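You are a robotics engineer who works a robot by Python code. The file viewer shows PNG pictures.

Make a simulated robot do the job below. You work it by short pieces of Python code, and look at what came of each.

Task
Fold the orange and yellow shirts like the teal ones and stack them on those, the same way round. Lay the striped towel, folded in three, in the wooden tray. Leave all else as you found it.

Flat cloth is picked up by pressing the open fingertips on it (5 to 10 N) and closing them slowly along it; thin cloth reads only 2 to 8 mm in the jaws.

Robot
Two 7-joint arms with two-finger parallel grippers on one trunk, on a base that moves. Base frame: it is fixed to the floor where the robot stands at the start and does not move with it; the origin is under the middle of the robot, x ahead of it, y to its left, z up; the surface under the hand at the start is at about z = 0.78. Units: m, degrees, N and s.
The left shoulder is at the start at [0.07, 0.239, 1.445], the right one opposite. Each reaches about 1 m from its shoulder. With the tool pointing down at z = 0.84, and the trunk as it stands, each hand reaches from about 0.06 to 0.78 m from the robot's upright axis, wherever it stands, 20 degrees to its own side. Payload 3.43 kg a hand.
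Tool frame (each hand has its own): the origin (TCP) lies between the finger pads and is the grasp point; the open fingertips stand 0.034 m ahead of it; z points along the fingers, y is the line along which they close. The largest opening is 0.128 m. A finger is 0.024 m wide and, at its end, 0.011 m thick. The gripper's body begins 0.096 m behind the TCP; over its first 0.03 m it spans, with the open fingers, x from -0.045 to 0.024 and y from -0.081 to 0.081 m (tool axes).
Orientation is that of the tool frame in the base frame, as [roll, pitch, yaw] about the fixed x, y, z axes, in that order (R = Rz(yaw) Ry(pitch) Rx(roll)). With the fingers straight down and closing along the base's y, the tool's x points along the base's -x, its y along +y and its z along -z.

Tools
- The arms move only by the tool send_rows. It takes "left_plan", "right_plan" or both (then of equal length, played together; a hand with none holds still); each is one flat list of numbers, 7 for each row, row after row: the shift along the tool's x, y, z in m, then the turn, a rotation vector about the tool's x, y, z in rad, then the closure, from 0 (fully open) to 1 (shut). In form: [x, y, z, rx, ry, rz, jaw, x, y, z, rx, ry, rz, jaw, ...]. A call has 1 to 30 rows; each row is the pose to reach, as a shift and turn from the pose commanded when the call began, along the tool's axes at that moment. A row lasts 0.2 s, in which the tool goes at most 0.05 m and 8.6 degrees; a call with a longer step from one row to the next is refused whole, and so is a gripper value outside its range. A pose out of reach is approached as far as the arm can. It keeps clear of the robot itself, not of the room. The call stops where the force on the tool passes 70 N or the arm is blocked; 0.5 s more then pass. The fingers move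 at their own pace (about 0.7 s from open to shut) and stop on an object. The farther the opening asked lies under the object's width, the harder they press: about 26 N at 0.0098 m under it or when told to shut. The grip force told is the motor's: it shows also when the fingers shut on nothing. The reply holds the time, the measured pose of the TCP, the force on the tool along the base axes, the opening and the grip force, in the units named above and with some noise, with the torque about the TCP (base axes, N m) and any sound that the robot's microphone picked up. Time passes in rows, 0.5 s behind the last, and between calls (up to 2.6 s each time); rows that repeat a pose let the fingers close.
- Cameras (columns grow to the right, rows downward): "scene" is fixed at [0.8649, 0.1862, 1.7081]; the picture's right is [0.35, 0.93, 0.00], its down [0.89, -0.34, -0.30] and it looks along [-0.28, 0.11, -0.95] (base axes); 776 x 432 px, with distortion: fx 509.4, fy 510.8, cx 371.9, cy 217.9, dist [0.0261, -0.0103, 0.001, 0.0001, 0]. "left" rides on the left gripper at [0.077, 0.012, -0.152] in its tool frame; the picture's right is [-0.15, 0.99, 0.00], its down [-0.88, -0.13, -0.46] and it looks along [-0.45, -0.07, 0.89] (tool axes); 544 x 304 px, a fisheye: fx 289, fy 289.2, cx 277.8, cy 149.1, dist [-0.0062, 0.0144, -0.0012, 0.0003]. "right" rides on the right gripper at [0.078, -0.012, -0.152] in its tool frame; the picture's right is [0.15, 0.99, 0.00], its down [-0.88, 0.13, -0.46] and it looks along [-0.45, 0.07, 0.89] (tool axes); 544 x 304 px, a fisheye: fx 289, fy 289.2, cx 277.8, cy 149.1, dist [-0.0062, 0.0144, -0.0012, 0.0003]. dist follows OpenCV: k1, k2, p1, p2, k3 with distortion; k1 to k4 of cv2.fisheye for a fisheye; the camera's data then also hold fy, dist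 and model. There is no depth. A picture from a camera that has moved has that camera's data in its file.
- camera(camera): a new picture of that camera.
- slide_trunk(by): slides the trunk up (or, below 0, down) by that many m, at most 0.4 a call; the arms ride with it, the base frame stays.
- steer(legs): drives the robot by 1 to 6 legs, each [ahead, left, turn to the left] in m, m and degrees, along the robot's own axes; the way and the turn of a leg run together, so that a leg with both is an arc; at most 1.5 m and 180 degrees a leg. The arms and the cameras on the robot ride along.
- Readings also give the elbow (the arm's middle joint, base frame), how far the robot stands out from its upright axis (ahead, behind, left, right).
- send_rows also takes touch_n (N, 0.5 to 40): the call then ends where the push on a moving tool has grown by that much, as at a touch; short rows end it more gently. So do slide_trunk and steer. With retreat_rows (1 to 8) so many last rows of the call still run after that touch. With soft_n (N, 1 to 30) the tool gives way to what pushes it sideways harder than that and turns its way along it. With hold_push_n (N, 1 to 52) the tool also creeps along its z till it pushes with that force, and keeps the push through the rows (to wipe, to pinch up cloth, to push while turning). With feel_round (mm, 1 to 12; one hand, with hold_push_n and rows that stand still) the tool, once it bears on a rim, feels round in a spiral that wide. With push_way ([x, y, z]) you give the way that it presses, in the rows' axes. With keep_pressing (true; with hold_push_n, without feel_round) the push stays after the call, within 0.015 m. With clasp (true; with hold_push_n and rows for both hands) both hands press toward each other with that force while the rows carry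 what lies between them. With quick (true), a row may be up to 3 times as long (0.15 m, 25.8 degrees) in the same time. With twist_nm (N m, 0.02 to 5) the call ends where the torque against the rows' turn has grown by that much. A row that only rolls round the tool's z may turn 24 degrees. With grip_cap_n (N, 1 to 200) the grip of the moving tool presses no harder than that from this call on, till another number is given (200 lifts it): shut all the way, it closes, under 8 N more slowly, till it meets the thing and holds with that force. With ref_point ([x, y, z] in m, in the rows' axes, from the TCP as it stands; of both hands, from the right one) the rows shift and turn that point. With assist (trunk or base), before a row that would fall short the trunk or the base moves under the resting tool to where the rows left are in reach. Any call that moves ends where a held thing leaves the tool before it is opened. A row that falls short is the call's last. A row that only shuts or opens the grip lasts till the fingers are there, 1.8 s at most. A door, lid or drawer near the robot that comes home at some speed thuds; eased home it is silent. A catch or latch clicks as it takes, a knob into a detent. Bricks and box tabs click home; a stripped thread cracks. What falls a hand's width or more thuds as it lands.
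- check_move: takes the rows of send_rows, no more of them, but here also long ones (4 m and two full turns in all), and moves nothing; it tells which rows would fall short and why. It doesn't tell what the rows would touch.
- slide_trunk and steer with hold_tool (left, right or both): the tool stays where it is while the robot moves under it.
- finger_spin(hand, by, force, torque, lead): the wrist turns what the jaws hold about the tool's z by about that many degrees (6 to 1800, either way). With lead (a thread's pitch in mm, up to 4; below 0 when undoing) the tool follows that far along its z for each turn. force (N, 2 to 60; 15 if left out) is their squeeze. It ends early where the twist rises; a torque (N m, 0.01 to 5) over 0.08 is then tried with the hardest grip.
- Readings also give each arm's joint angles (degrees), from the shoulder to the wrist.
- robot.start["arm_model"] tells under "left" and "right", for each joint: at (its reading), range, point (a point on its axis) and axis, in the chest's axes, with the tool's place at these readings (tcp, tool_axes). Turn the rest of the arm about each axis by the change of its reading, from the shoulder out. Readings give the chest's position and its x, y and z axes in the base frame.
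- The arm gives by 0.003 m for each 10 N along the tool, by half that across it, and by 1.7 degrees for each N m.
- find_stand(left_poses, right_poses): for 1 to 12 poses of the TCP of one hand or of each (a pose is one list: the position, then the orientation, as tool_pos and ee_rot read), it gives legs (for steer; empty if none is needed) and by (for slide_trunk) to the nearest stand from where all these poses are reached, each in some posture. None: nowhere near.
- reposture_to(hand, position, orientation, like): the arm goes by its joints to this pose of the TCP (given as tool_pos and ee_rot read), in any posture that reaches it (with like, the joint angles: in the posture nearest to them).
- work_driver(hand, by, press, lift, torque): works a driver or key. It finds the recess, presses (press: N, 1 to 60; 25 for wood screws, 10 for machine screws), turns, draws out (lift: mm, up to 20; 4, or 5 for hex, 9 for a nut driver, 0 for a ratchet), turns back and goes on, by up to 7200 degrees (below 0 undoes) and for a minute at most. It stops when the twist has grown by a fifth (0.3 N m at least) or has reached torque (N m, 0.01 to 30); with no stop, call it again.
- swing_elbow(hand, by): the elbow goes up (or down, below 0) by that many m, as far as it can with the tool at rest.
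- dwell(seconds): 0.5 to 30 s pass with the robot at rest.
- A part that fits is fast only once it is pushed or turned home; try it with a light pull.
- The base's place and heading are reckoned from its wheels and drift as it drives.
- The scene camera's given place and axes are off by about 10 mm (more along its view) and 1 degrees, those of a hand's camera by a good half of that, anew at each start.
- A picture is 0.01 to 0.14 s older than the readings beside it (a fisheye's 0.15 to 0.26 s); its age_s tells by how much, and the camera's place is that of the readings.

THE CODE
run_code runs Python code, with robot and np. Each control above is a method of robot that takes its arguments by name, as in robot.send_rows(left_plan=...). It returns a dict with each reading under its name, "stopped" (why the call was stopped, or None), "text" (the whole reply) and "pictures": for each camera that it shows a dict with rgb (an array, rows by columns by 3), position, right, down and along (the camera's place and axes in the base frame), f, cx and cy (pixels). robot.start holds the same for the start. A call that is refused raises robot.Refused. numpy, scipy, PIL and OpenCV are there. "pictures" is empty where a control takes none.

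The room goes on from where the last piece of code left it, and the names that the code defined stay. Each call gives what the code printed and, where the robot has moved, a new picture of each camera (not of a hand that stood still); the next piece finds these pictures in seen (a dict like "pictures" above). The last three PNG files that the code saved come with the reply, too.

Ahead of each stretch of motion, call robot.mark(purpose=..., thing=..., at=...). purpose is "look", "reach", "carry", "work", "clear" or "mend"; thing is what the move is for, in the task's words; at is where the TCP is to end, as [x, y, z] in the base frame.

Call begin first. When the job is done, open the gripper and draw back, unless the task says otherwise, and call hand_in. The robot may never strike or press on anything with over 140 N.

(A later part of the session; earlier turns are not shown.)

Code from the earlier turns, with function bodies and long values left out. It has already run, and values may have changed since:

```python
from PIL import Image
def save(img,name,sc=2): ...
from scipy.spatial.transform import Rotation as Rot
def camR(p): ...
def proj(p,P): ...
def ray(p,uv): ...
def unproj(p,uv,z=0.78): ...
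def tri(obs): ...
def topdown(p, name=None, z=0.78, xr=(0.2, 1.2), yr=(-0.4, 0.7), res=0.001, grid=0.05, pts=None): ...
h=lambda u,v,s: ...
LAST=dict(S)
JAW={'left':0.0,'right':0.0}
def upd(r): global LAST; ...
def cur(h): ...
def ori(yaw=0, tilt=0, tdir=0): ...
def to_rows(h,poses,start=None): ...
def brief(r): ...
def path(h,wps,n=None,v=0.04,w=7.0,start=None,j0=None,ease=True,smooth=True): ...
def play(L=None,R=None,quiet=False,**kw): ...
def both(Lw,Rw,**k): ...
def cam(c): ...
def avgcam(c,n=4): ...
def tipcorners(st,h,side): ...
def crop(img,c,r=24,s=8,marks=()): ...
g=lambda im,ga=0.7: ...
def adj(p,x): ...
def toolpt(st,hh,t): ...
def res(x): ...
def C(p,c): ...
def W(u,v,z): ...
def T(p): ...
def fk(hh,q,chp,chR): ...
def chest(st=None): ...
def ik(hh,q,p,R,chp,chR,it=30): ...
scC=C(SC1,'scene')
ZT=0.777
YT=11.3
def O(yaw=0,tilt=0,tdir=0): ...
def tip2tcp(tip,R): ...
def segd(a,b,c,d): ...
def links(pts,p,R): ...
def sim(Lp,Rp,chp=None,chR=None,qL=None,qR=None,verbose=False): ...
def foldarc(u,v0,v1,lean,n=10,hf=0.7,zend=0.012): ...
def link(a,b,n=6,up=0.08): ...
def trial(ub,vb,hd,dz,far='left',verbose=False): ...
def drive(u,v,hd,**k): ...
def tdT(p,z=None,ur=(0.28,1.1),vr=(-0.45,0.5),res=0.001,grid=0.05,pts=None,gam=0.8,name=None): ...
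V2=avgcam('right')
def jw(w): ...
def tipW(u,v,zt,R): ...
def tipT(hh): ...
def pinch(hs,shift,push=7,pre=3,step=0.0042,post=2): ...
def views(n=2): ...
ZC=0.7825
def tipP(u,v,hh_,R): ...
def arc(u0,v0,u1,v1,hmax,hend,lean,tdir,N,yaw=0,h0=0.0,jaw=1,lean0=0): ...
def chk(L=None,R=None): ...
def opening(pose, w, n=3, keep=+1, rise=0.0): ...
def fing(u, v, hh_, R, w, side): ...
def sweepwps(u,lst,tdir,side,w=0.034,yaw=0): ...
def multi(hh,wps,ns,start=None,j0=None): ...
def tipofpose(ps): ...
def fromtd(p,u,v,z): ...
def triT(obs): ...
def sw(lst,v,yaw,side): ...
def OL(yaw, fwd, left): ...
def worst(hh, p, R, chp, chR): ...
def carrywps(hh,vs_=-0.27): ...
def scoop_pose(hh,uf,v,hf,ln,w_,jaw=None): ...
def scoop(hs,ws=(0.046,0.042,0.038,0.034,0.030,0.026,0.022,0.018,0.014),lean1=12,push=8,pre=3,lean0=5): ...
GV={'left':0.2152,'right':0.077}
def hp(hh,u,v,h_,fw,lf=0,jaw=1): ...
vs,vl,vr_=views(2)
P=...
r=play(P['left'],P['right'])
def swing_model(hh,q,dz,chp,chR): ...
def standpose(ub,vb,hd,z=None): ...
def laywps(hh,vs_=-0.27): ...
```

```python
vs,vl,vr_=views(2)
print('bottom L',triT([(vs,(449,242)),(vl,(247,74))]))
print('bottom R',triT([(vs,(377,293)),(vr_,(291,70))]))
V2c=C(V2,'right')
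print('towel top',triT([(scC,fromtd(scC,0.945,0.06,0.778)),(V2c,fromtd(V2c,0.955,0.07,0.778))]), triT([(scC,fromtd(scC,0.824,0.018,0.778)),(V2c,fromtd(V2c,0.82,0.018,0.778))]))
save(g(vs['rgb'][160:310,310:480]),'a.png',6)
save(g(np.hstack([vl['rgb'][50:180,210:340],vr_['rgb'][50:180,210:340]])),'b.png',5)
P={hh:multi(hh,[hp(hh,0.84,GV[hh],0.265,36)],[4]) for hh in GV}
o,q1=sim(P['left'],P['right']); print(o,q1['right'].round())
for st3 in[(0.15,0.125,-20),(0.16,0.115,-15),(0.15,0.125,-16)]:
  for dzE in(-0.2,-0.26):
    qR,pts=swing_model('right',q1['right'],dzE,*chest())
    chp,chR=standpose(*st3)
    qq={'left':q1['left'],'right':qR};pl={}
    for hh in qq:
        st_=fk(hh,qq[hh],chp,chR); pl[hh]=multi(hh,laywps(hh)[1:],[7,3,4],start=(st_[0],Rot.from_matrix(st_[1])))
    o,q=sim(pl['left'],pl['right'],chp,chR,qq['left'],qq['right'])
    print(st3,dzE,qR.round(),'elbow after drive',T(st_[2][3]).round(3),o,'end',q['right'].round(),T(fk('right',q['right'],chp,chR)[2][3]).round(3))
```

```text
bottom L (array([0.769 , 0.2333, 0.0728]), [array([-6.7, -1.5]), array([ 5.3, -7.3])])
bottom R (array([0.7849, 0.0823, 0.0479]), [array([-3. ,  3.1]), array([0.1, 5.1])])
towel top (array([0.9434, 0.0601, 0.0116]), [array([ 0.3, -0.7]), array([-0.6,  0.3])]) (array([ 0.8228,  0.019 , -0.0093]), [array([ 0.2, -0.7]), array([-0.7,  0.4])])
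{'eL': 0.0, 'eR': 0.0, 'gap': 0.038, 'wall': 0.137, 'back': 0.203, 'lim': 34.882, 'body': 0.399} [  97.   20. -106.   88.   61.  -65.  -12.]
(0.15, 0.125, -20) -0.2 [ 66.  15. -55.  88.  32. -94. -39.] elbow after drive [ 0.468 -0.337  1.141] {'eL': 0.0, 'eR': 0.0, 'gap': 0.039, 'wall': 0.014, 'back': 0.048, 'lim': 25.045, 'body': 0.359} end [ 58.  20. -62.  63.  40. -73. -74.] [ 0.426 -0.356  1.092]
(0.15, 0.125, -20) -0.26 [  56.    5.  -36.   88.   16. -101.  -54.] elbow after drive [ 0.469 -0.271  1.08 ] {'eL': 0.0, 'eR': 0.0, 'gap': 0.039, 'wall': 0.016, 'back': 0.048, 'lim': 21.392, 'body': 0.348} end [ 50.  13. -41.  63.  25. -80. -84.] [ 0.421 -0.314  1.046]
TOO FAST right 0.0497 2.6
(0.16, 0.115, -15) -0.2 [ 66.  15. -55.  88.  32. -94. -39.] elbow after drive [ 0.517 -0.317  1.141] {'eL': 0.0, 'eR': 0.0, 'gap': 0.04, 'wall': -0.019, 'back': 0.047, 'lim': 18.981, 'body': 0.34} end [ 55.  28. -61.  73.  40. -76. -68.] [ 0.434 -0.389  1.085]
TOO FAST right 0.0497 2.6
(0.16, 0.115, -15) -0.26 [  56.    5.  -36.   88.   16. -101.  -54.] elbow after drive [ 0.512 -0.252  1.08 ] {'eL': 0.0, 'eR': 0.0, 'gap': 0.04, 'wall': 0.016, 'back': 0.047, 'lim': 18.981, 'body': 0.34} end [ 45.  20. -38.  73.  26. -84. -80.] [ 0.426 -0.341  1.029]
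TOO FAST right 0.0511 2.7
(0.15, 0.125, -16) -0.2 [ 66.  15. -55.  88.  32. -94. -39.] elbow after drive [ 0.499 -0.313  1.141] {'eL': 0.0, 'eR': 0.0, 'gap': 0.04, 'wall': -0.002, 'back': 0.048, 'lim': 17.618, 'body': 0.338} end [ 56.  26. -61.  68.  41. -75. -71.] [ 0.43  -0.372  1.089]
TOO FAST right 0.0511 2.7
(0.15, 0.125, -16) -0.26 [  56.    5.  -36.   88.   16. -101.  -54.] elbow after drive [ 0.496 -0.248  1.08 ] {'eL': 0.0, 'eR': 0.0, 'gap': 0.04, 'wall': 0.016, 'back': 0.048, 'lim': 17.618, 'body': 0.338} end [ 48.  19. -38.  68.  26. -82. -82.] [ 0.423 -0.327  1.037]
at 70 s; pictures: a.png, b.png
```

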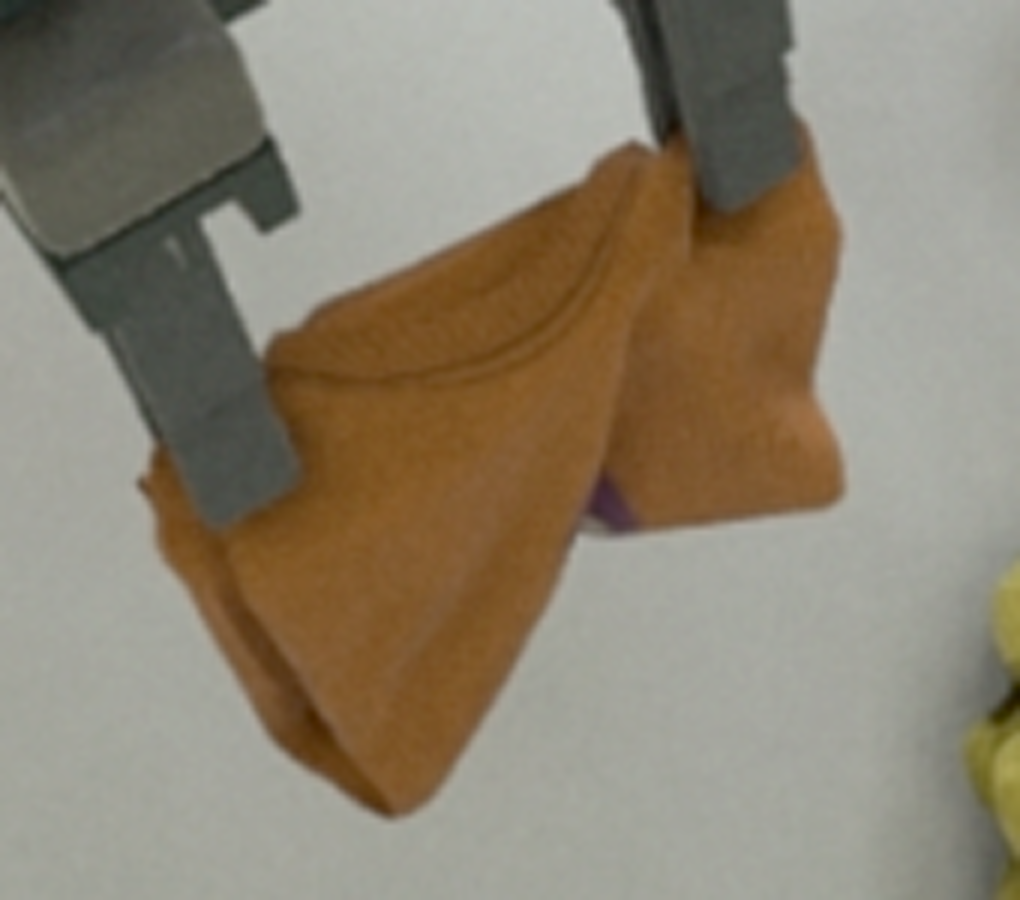

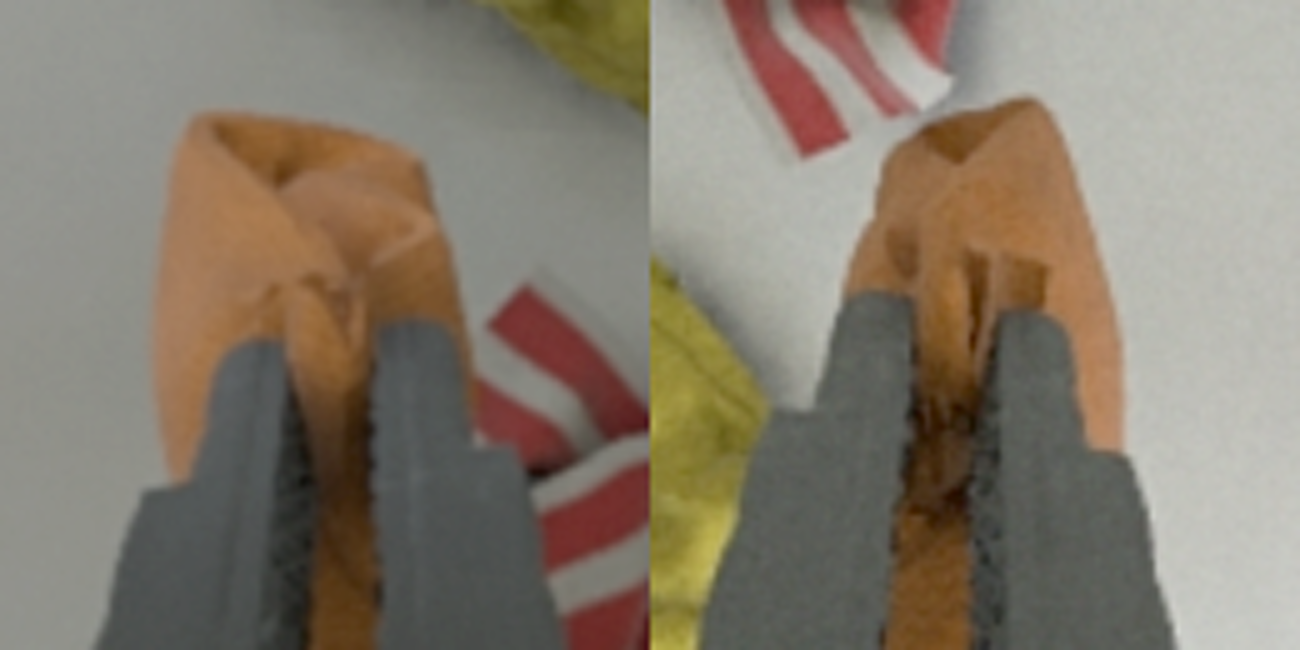

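```python
P={hh:multi(hh,[hp(hh,0.83,GV[hh],0.27,33)],[4]) for hh in GV}
r=play(P['left'],P['right'],quiet=True)
r=upd(robot.swing_elbow(hand='right',by=-0.26)); brief(r); print('right elbow',T(r['right_elbow']).round(3))
chp,chR=standpose(0.15,0.125,-20)
st_=fk('right',LAST['right_joint angles'],chp,chR); print('after drive: elbow',T(st_[2][3]).round(3),'tcp',T(st_[0]).round(3))
assert T(st_[2][3])[1]>-0.32
r=drive(0.15,0.125,-20); print('right elbow',T(r['right_elbow']).round(3),tipT('left').round(3),tipT('right').round(3))
vs,vl,vr_=views(2)
tdT(vr_,name='a.png',ur=(0.65,1.15),vr=(-0.5,0.1),res=0.0006,z=0.80)
tdT(vl,name='b.png',ur=(0.65,1.15),vr=(-0.5,0.1),res=0.0006,z=0.80)
```

```text
t=74.5 stop=None
 L p=[0.7546, 0.3713, 1.0813] rot=[147.0, 0.1, 101.3] F=[-0.1, 1.0, 0.3] w=0.0099 g=24.3 q=[91.5, 21.4, -94.3, 88.9, 59.7, -74.9, -16.7] el=[0.41, 0.607, 1.304]
 R p=[0.7815, 0.2354, 1.0802] rot=[-147.2, -0.1, -78.5] F=[0.8, 1.0, 1.9] w=0.0099 g=22.1 q=[58.3, 7.1, -38.3, 88.7, 21.5, -103.9, -51.5] el=[0.4961, -0.026, 1.092]
right elbow [ 0.481 -0.123  1.092]
after drive: elbow [ 0.472 -0.284  1.094] tcp [ 0.845 -0.204  1.087]
t=76.8 stop=None
 L p=[0.9008, 0.1027, 1.0818] rot=[146.9, 0.1, 82.1] F=[0.5, 0.8, -0.3] w=0.0096 g=23.6 q=[91.5, 21.5, -94.2, 89.0, 59.6, -75.0, -16.5] el=[0.654, 0.439, 1.304]
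 R p=[0.8809, -0.0346, 1.0804] rot=[-147.2, -0.1, -98.0] F=[1.9, 0.6, 1.7] w=0.0096 g=21.9 q=[58.3, 7.1, -38.4, 88.8, 21.6, -104.0, -51.2] el=[0.526, -0.187, 1.092]
base [0.1483 0.1217 0.    ] -19.8 [0.81, 0.3, 0.44, 0.35]
right elbow [ 0.479 -0.286  1.092] [ 0.921 -0.082  0.276] [ 0.874 -0.213  0.275]
at 77 s; pictures: scene, right, left, a.png, b.png
```

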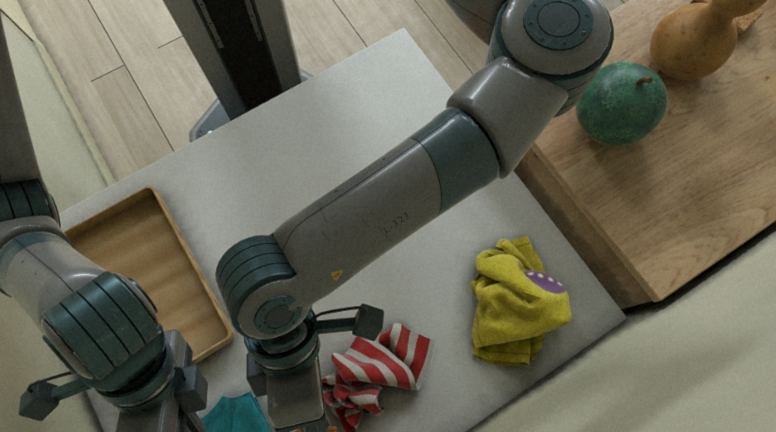

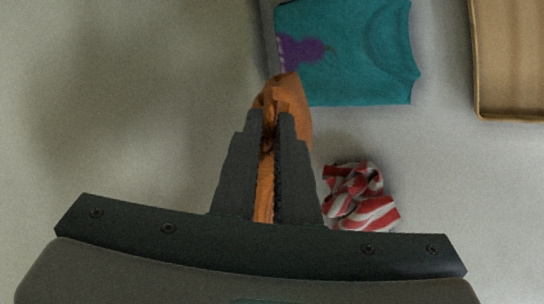

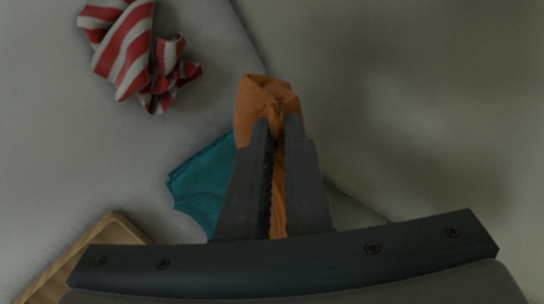

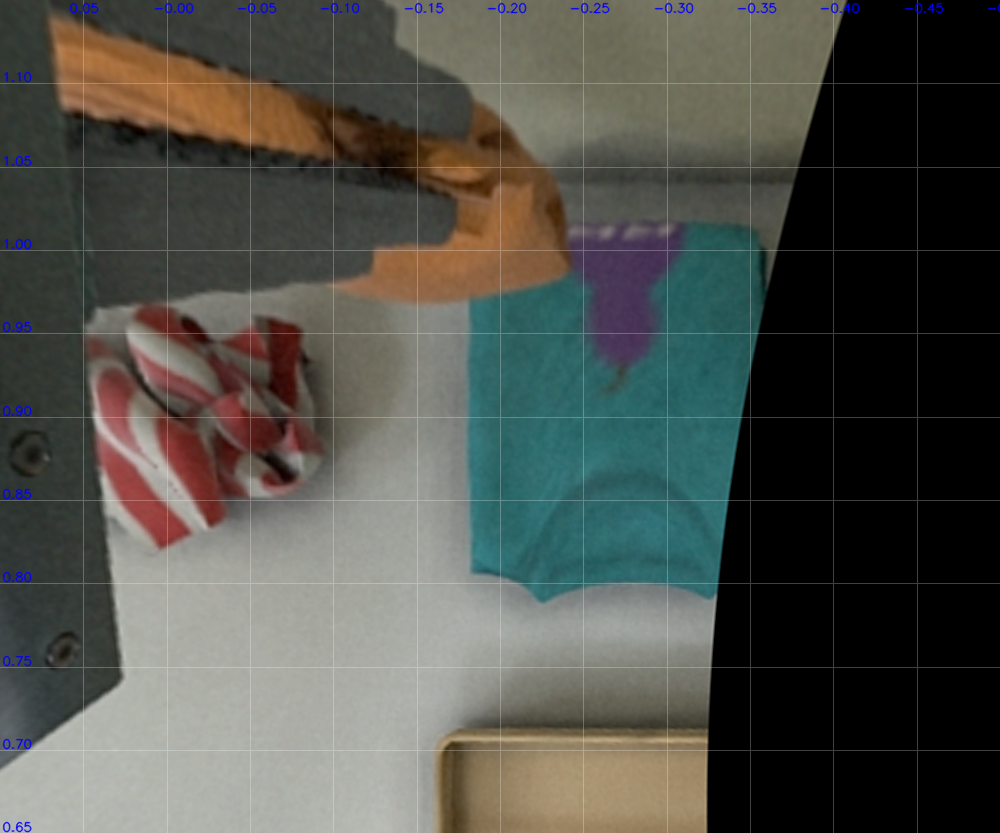

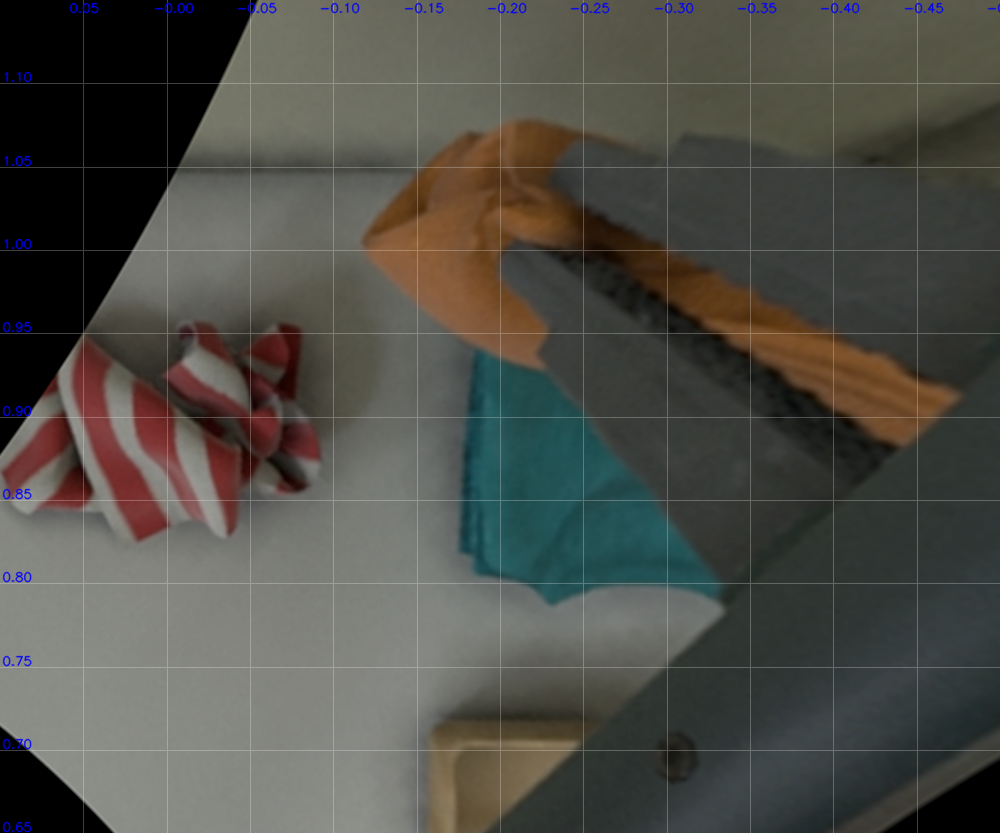

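```python
def bottom_est(p,uvs,hh,L=0.16):
    tp=tipT(hh); X=T(unproj(p,uvs,ZT+tp[2]-L)); return (X[:,:2]-tp[:2]).round(3)
print('L',bottom_est(vl,[(247,74),(293,82)],'left'),'R',bottom_est(vr_,[(293,72),(270,78)],'right'))
GS={'left':-0.203,'right':-0.341}
P={hh:multi(hh,[hp(hh,0.955,GS[hh],0.215,30,10)],[6]) for hh in GS}
chk(P['left'],P['right']); o,q=sim(P['left'],P['right']); print(o,T(fk('right',q['right'],*chest())[2][3]))
r=play(P['left'],P['right']); print('right elbow',T(r['right_elbow']).round(3),tipT('left').round(3),tipT('right').round(3))
vs,vl,vr_=views(2)
save(g(np.vstack([vl['rgb'][0:220,100:460],vr_['rgb'][0:220,100:460]]),0.6),'b.png',3)
```

```text
L [[ 0.059 -0.009]
 [ 0.113 -0.057]] R [[ 0.065 -0.031]
 [ 0.102 -0.026]]
every row is in reach
{'eL': 0.0, 'eR': 0.0, 'gap': 0.036, 'wall': 0.014, 'back': 0.087, 'lim': 15.269, 'body': 0.354} [ 0.49255511 -0.31509778  1.14432408]
t=79.0 stop=None
 L p=[0.9581, -0.0114, 1.0267] rot=[150.0, 9.7, 101.0] F=[1.3, 0.6, -0.2] w=0.0092 g=23.7 q=[84.6, 0.8, -90.3, 55.1, 57.8, -70.6, -7.8] el=[0.648, 0.286, 1.255]
 R p=[0.9857, -0.1463, 1.0262] rot=[-150.0, -9.9, -78.9] F=[0.2, 0.3, 1.8] w=0.0096 g=22.1 q=[65.9, 11.3, -41.1, 57.9, 31.3, -79.9, -85.6] el=[0.542, -0.219, 1.144]
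right elbow [ 0.489 -0.321  1.144] [ 0.954 -0.204  0.221] [ 0.955 -0.342  0.22 ]
at 79 s; pictures: scene, right, left, b.png
```

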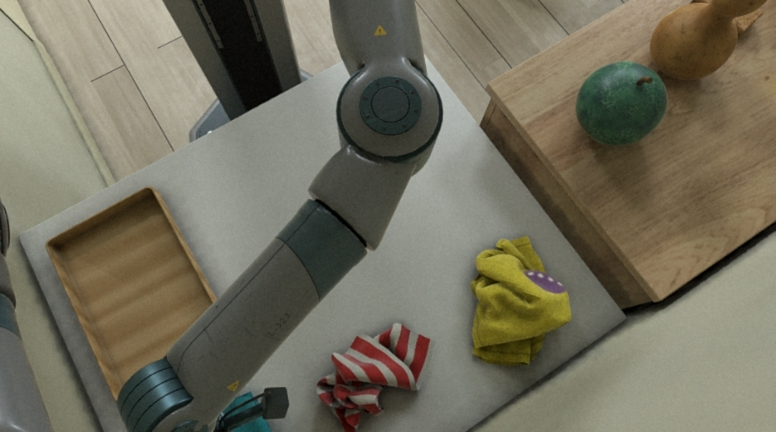

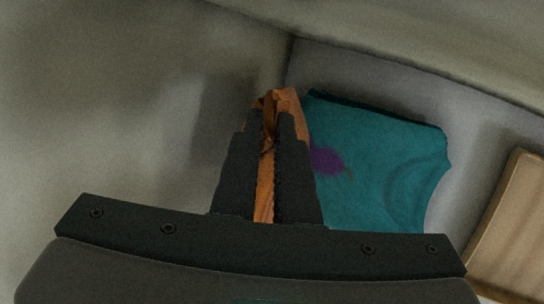

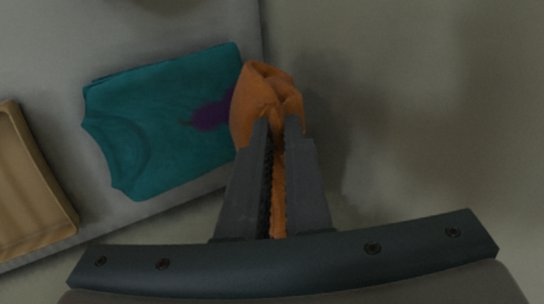

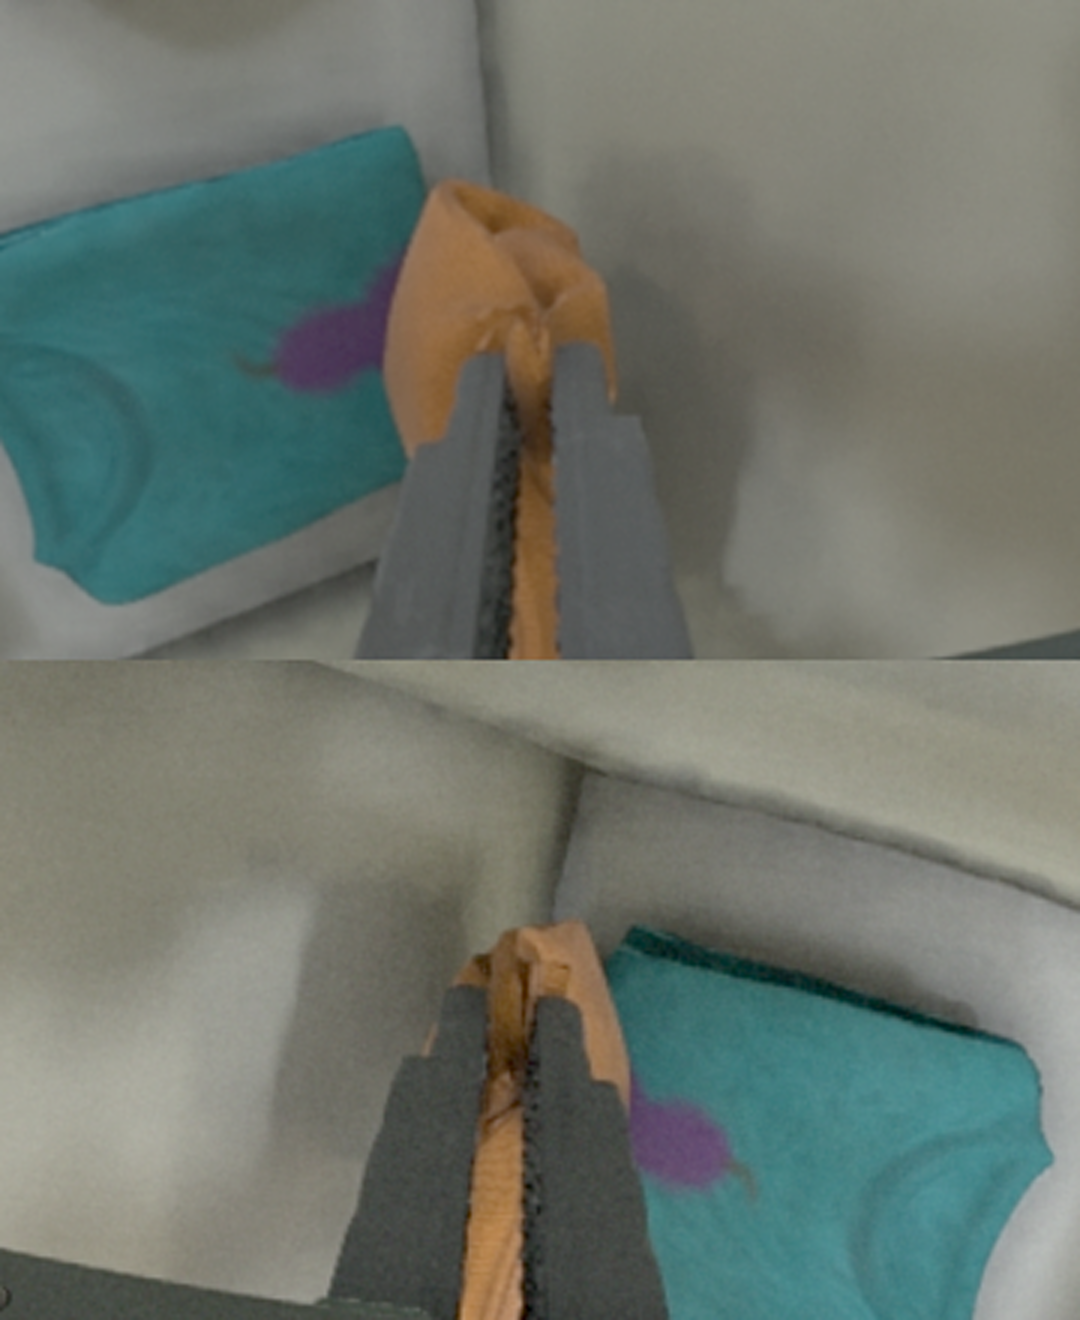

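```python
print('L',bottom_est(vl,[(248,61),(291,80)],'left'),'R',bottom_est(vr_,[(293,88),(262,97)],'right'))
print('teal',triT([(vl,(100+37/3,558/3)),(vr_,(100+1053/3,(1160-660)/3))]))
P={hh:multi(hh,[hp(hh,0.935,GS[hh],0.175,28,10),hp(hh,0.905,GS[hh],0.135,25,10)],[3,3]) for hh in GS}
o,q=sim(P['left'],P['right']); print(o,T(fk('right',q['right'],*chest())[2][3]))
r=play(P['left'],P['right']); print('right elbow',T(r['right_elbow']).round(3),tipT('left').round(3),tipT('right').round(3))
vs,vl,vr_=views(2)
save(g(np.vstack([vl['rgb'][0:220,80:440],vr_['rgb'][0:220,140:500]]),0.6),'b.png',3)
a=tdT(vl,ur=(0.75,1.1),vr=(-0.43,-0.13),res=0.0005,z=0.808,gam=0.6);b=tdT(vr_,ur=(0.75,1.1),vr=(-0.43,-0.13),res=0.0005,z=0.808,gam=0.6)
Image.fromarray(np.hstack([a,b])).save('a.png')
```

```text
L [[ 0.053  0.001]
 [ 0.113 -0.04 ]] R [[ 0.058 -0.015]
 [ 0.1    0.008]]
teal (array([ 0.7927, -0.3233,  0.0274]), [array([-1. ,  0.5]), array([-1.1, -0.5])])
{'eL': 0.0, 'eR': 0.0, 'gap': 0.036, 'wall': 0.013, 'back': 0.093, 'lim': 23.604, 'body': 0.361} [ 0.45994183 -0.33074494  1.09621197]
t=82.2 stop=None
 L p=[0.9136, -0.0198, 0.9471] rot=[155.2, 10.2, 101.7] F=[1.2, 0.4, 0.3] w=0.0092 g=23.7 q=[78.7, 1.6, -91.7, 59.1, 57.1, -69.0, -3.1] el=[0.642, 0.292, 1.211]
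 R p=[0.9394, -0.1554, 0.9475] rot=[-154.8, -10.0, -78.6] F=[1.4, 1.0, 2.3] w=0.0096 g=22.3 q=[58.2, 14.3, -42.4, 64.4, 30.5, -81.7, -83.1] el=[0.511, -0.237, 1.0951]
right elbow [ 0.455 -0.333  1.095] [ 0.906 -0.204  0.14 ] [ 0.905 -0.342  0.14 ]
at 82 s; pictures: scene, right, left, b.png, a.png
```

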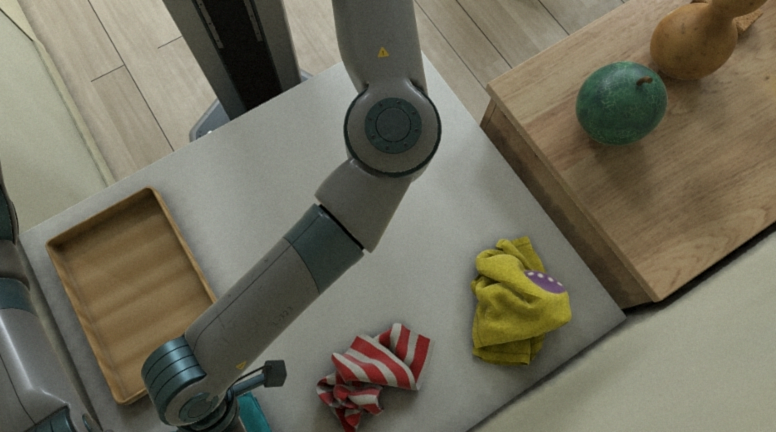

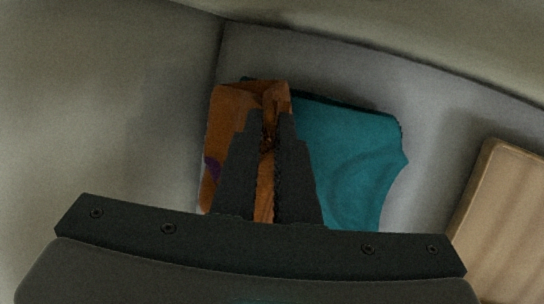

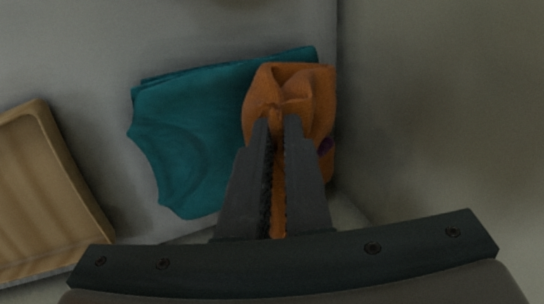

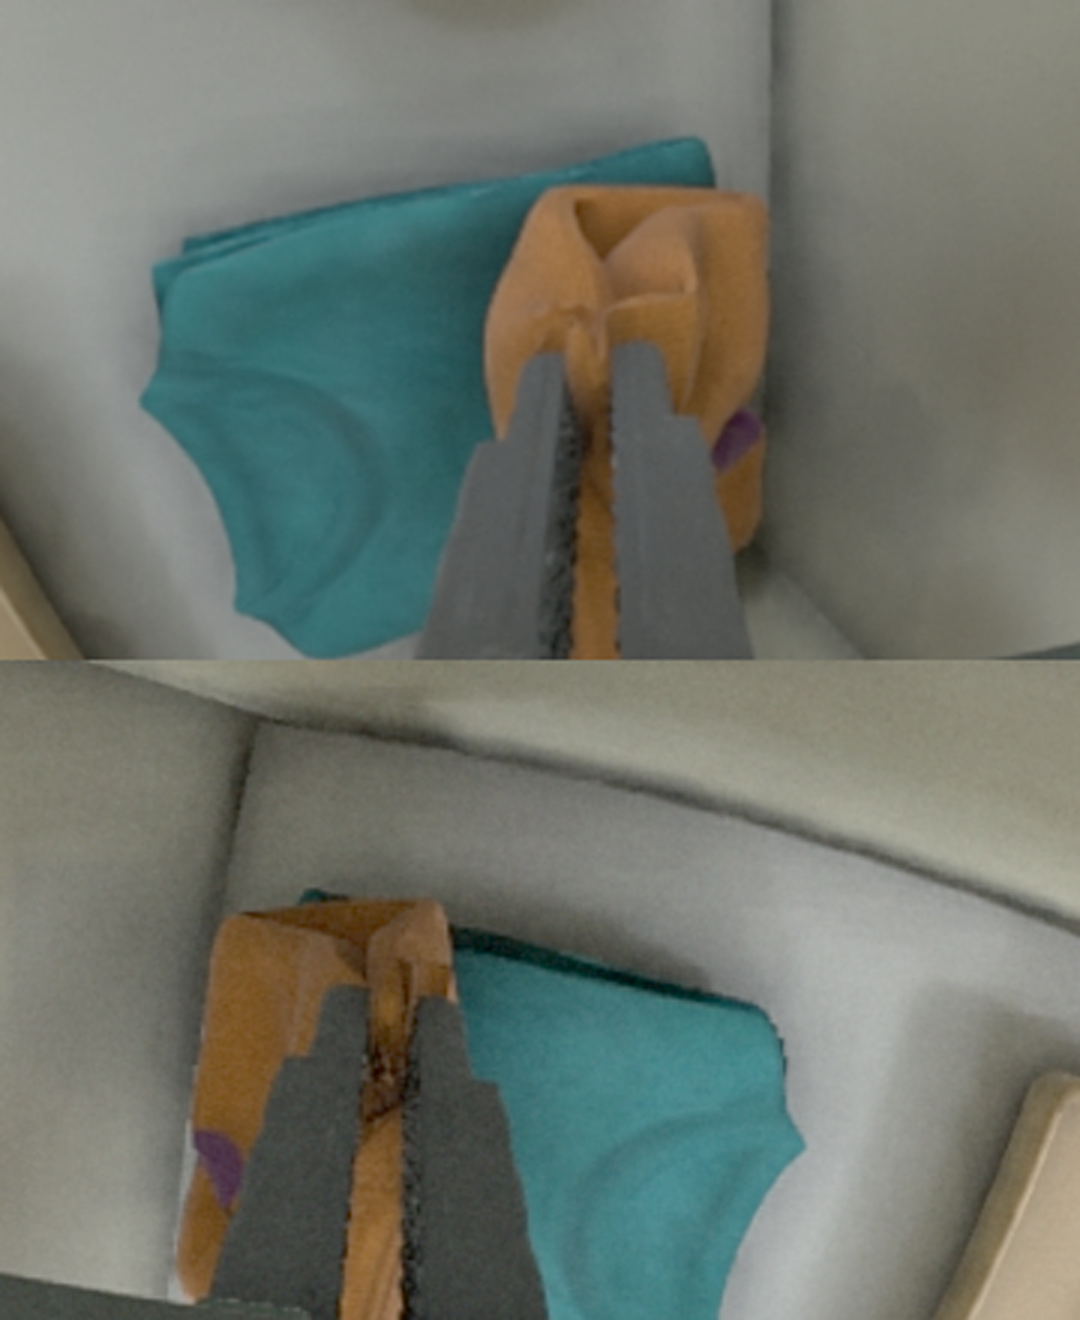

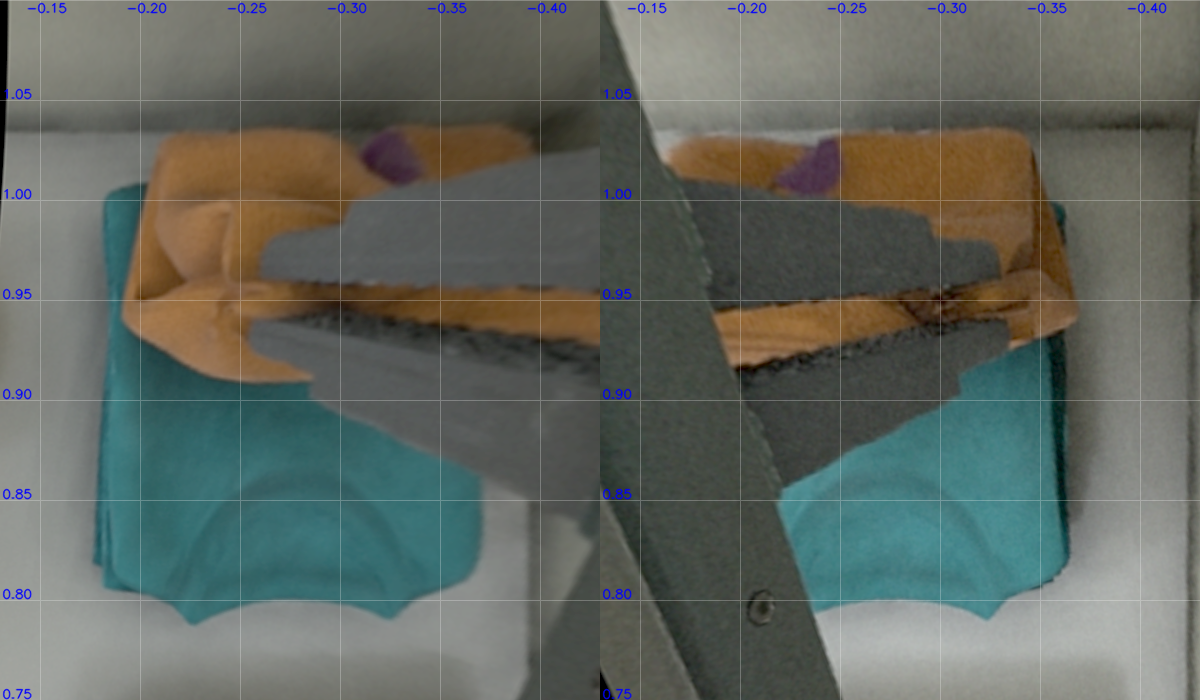

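```python
P={hh:multi(hh,[hp(hh,0.872,GS[hh],0.125,22,10),hp(hh,0.853,GS[hh],0.075,17,10),hp(hh,0.85,GS[hh],0.042,14,10)],[3,3,2]) for hh in GS}
o,q=sim(P['left'],P['right']); print(o,T(fk('right',q['right'],*chest())[2][3]))
r=play(P['left'],P['right']); print('right elbow',T(r['right_elbow']).round(3),tipT('left').round(3),tipT('right').round(3))
def stackview(zz=0.815):
    global vs,vl,vr_
    vs,vl,vr_=views(3)
    save(g(np.vstack([vl['rgb'][0:240,100:480],vr_['rgb'][0:240,70:450]]),0.55),'b.png',3)
    a=tdT(vl,ur=(0.75,1.1),vr=(-0.43,-0.13),res=0.0005,z=zz,gam=0.55);b=tdT(vr_,ur=(0.75,1.1),vr=(-0.43,-0.13),res=0.0005,z=zz,gam=0.55)
    Image.fromarray(np.hstack([a,b])).save('a.png')
stackview()
```

```text
{'eL': 0.0, 'eR': 0.0, 'gap': 0.036, 'wall': 0.015, 'back': 0.145, 'lim': 22.939, 'body': 0.344} [ 0.44766544 -0.32055501  1.06893715]
t=84.6 stop=None
 L p=[0.8631, -0.028, 0.8644] rot=[165.0, 10.3, 100.9] F=[0.5, 2.0, 14.2] w=0.0089 g=23.1 q=[71.9, 0.7, -90.8, 56.1, 61.9, -66.2, -8.1] el=[0.628, 0.288, 1.161]
 R p=[0.891, -0.1627, 0.8658] rot=[-165.3, -10.1, -78.6] F=[0.7, -0.4, 16.4] w=0.0096 g=21.8 q=[54.5, 13.8, -44.8, 60.4, 30.7, -84.7, -82.8] el=[0.499, -0.23, 1.069]
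right elbow [ 0.444 -0.323  1.069] [ 0.85  -0.203  0.055] [ 0.85  -0.34   0.056]
at 85 s; pictures: scene, right, left, b.png, a.png
```

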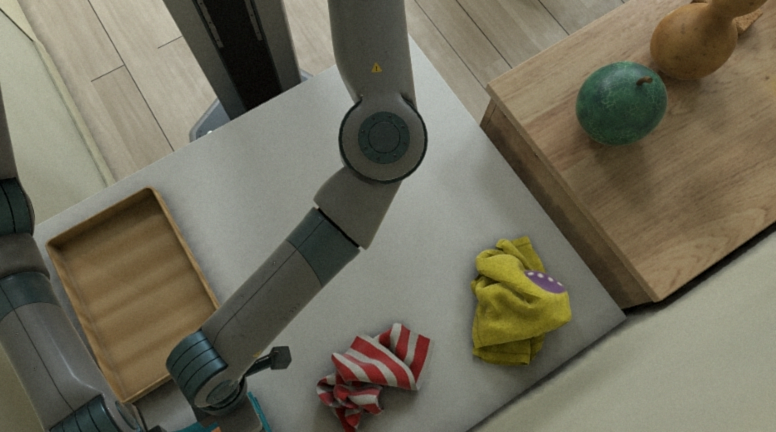

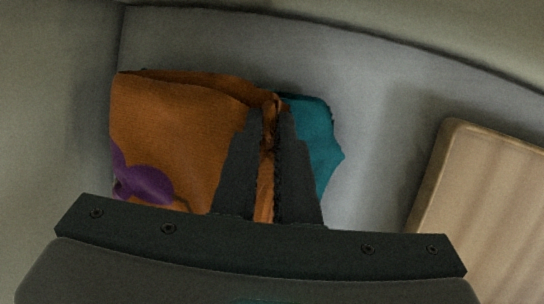

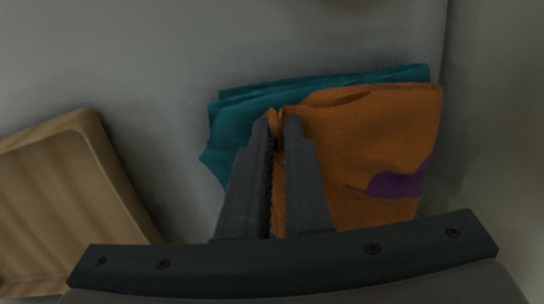

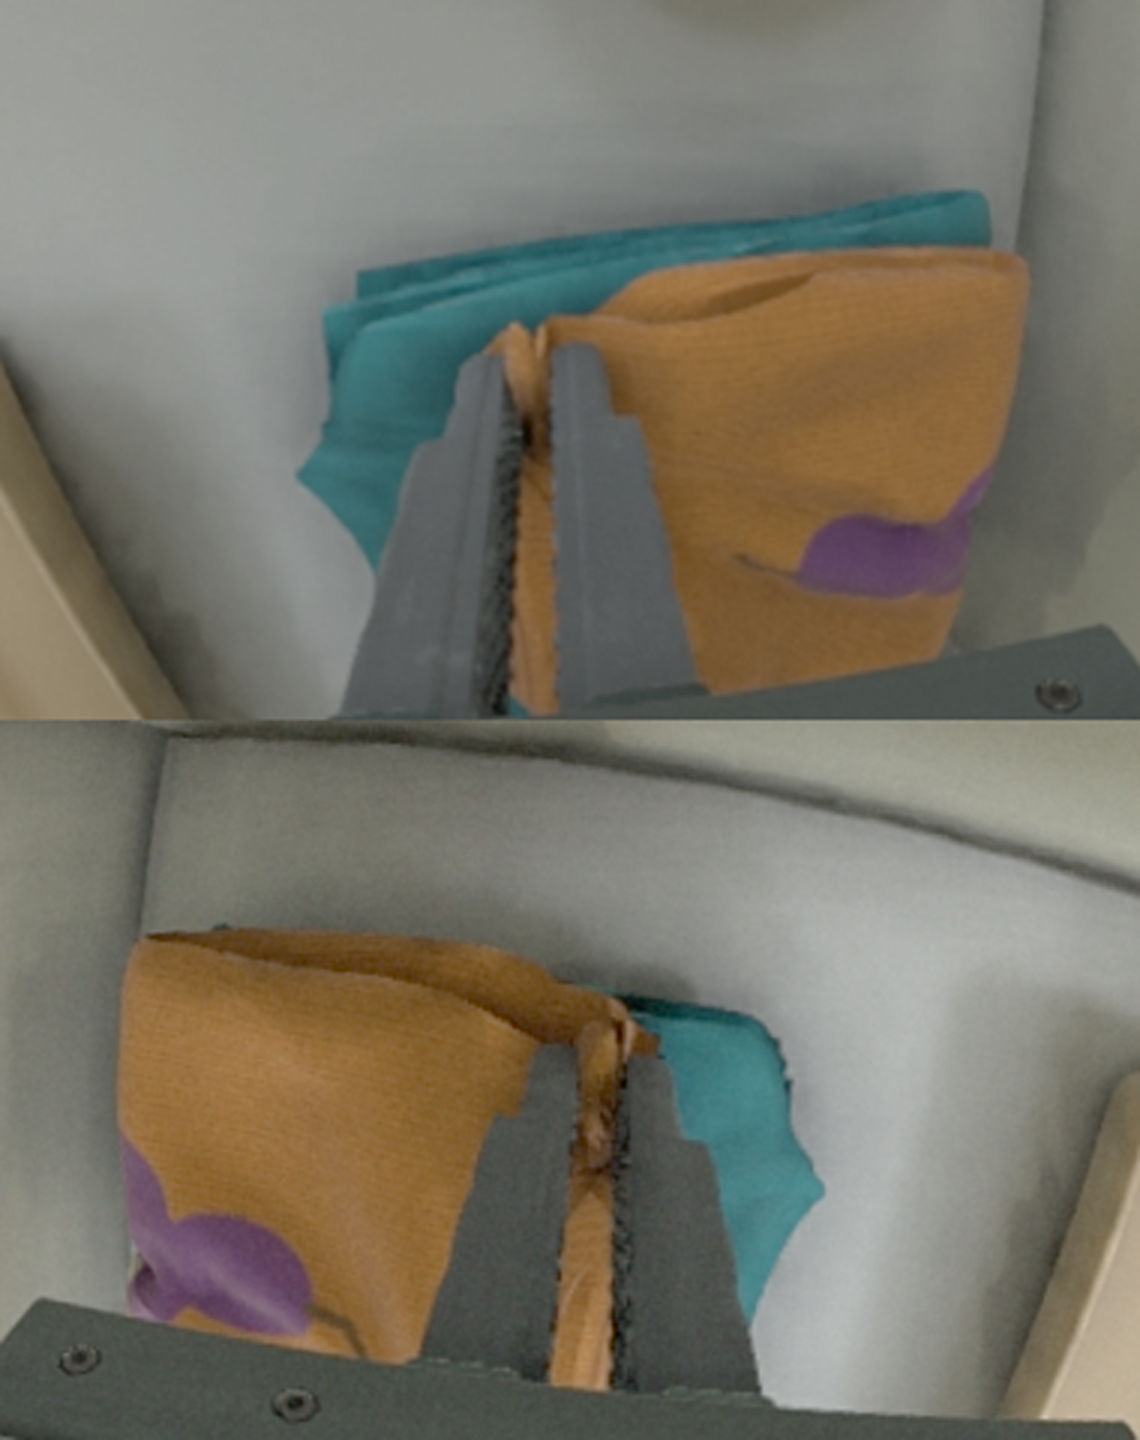

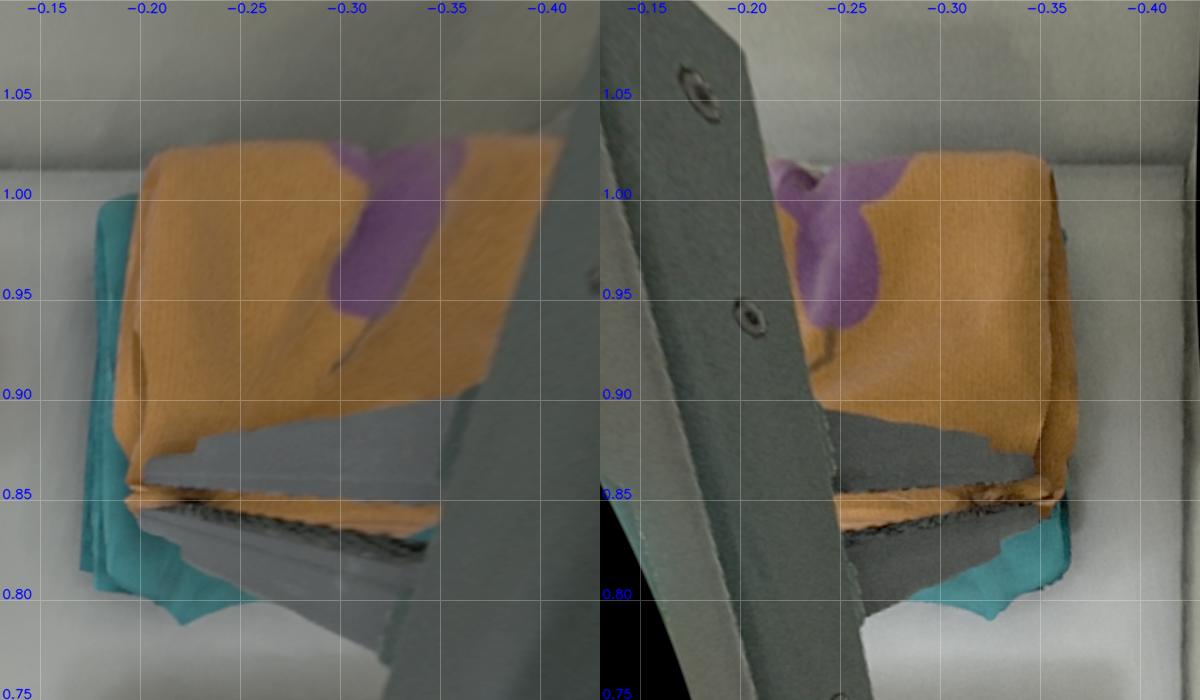

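```python
def relz(hh,uf,v,hn,fw,lf,w_):
    # far finger's inner face at uf; near fingertip at height hn
    yaw,side=(-90,1) if hh=='left' else (90,-1); R=OL(yaw,fw,lf)
    return (fing(uf,v,hn+w_*np.sin(np.radians(fw)),R,w_,side),R,jw(w_))
P={hh:multi(hh,[relz(hh,0.855,GS[hh],0.054,14,10,0.022),relz(hh,0.855,GS[hh],0.057,14,10,0.07),relz(hh,0.86,GS[hh]+0.02,0.17,18,10,0.07)],[1,4,4]) for hh in GS}
o,q=sim(P['left'],P['right']); print(o,T(fk('right',q['right'],*chest())[2][3]))
robot.mark(purpose='clear',thing='orange shirt',at=list(P['left'][-1][0]))
r=play(P['left'],P['right']); print('right elbow',T(r['right_elbow']).round(3))
stackview(0.835)
```

```text
{'eL': 0.0, 'eR': 0.0, 'gap': 0.036, 'wall': 0.015, 'back': 0.166, 'lim': 15.005, 'body': 0.347} [ 0.43711776 -0.35545972  1.09507283]
t=87.0 stop=None
 L p=[0.838, -0.0166, 0.9889] rot=[163.0, 9.7, 101.7] F=[0.6, 0.3, -0.6] w=0.0696 g=0.0 q=[81.9, 6.7, -89.5, 75.5, 64.8, -77.9, 2.9] el=[0.652, 0.33, 1.234]
 R p=[0.8636, -0.1523, 0.9875] rot=[-162.8, -10.0, -78.8] F=[0.9, -0.2, 0.6] w=0.0706 g=0.0 q=[57.4, 18.3, -42.0, 80.2, 34.2, -100.8, -76.9] el=[0.498, -0.264, 1.092]
right elbow [ 0.437 -0.356  1.092]
at 87 s; pictures: scene, right, left, b.png, a.png
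```

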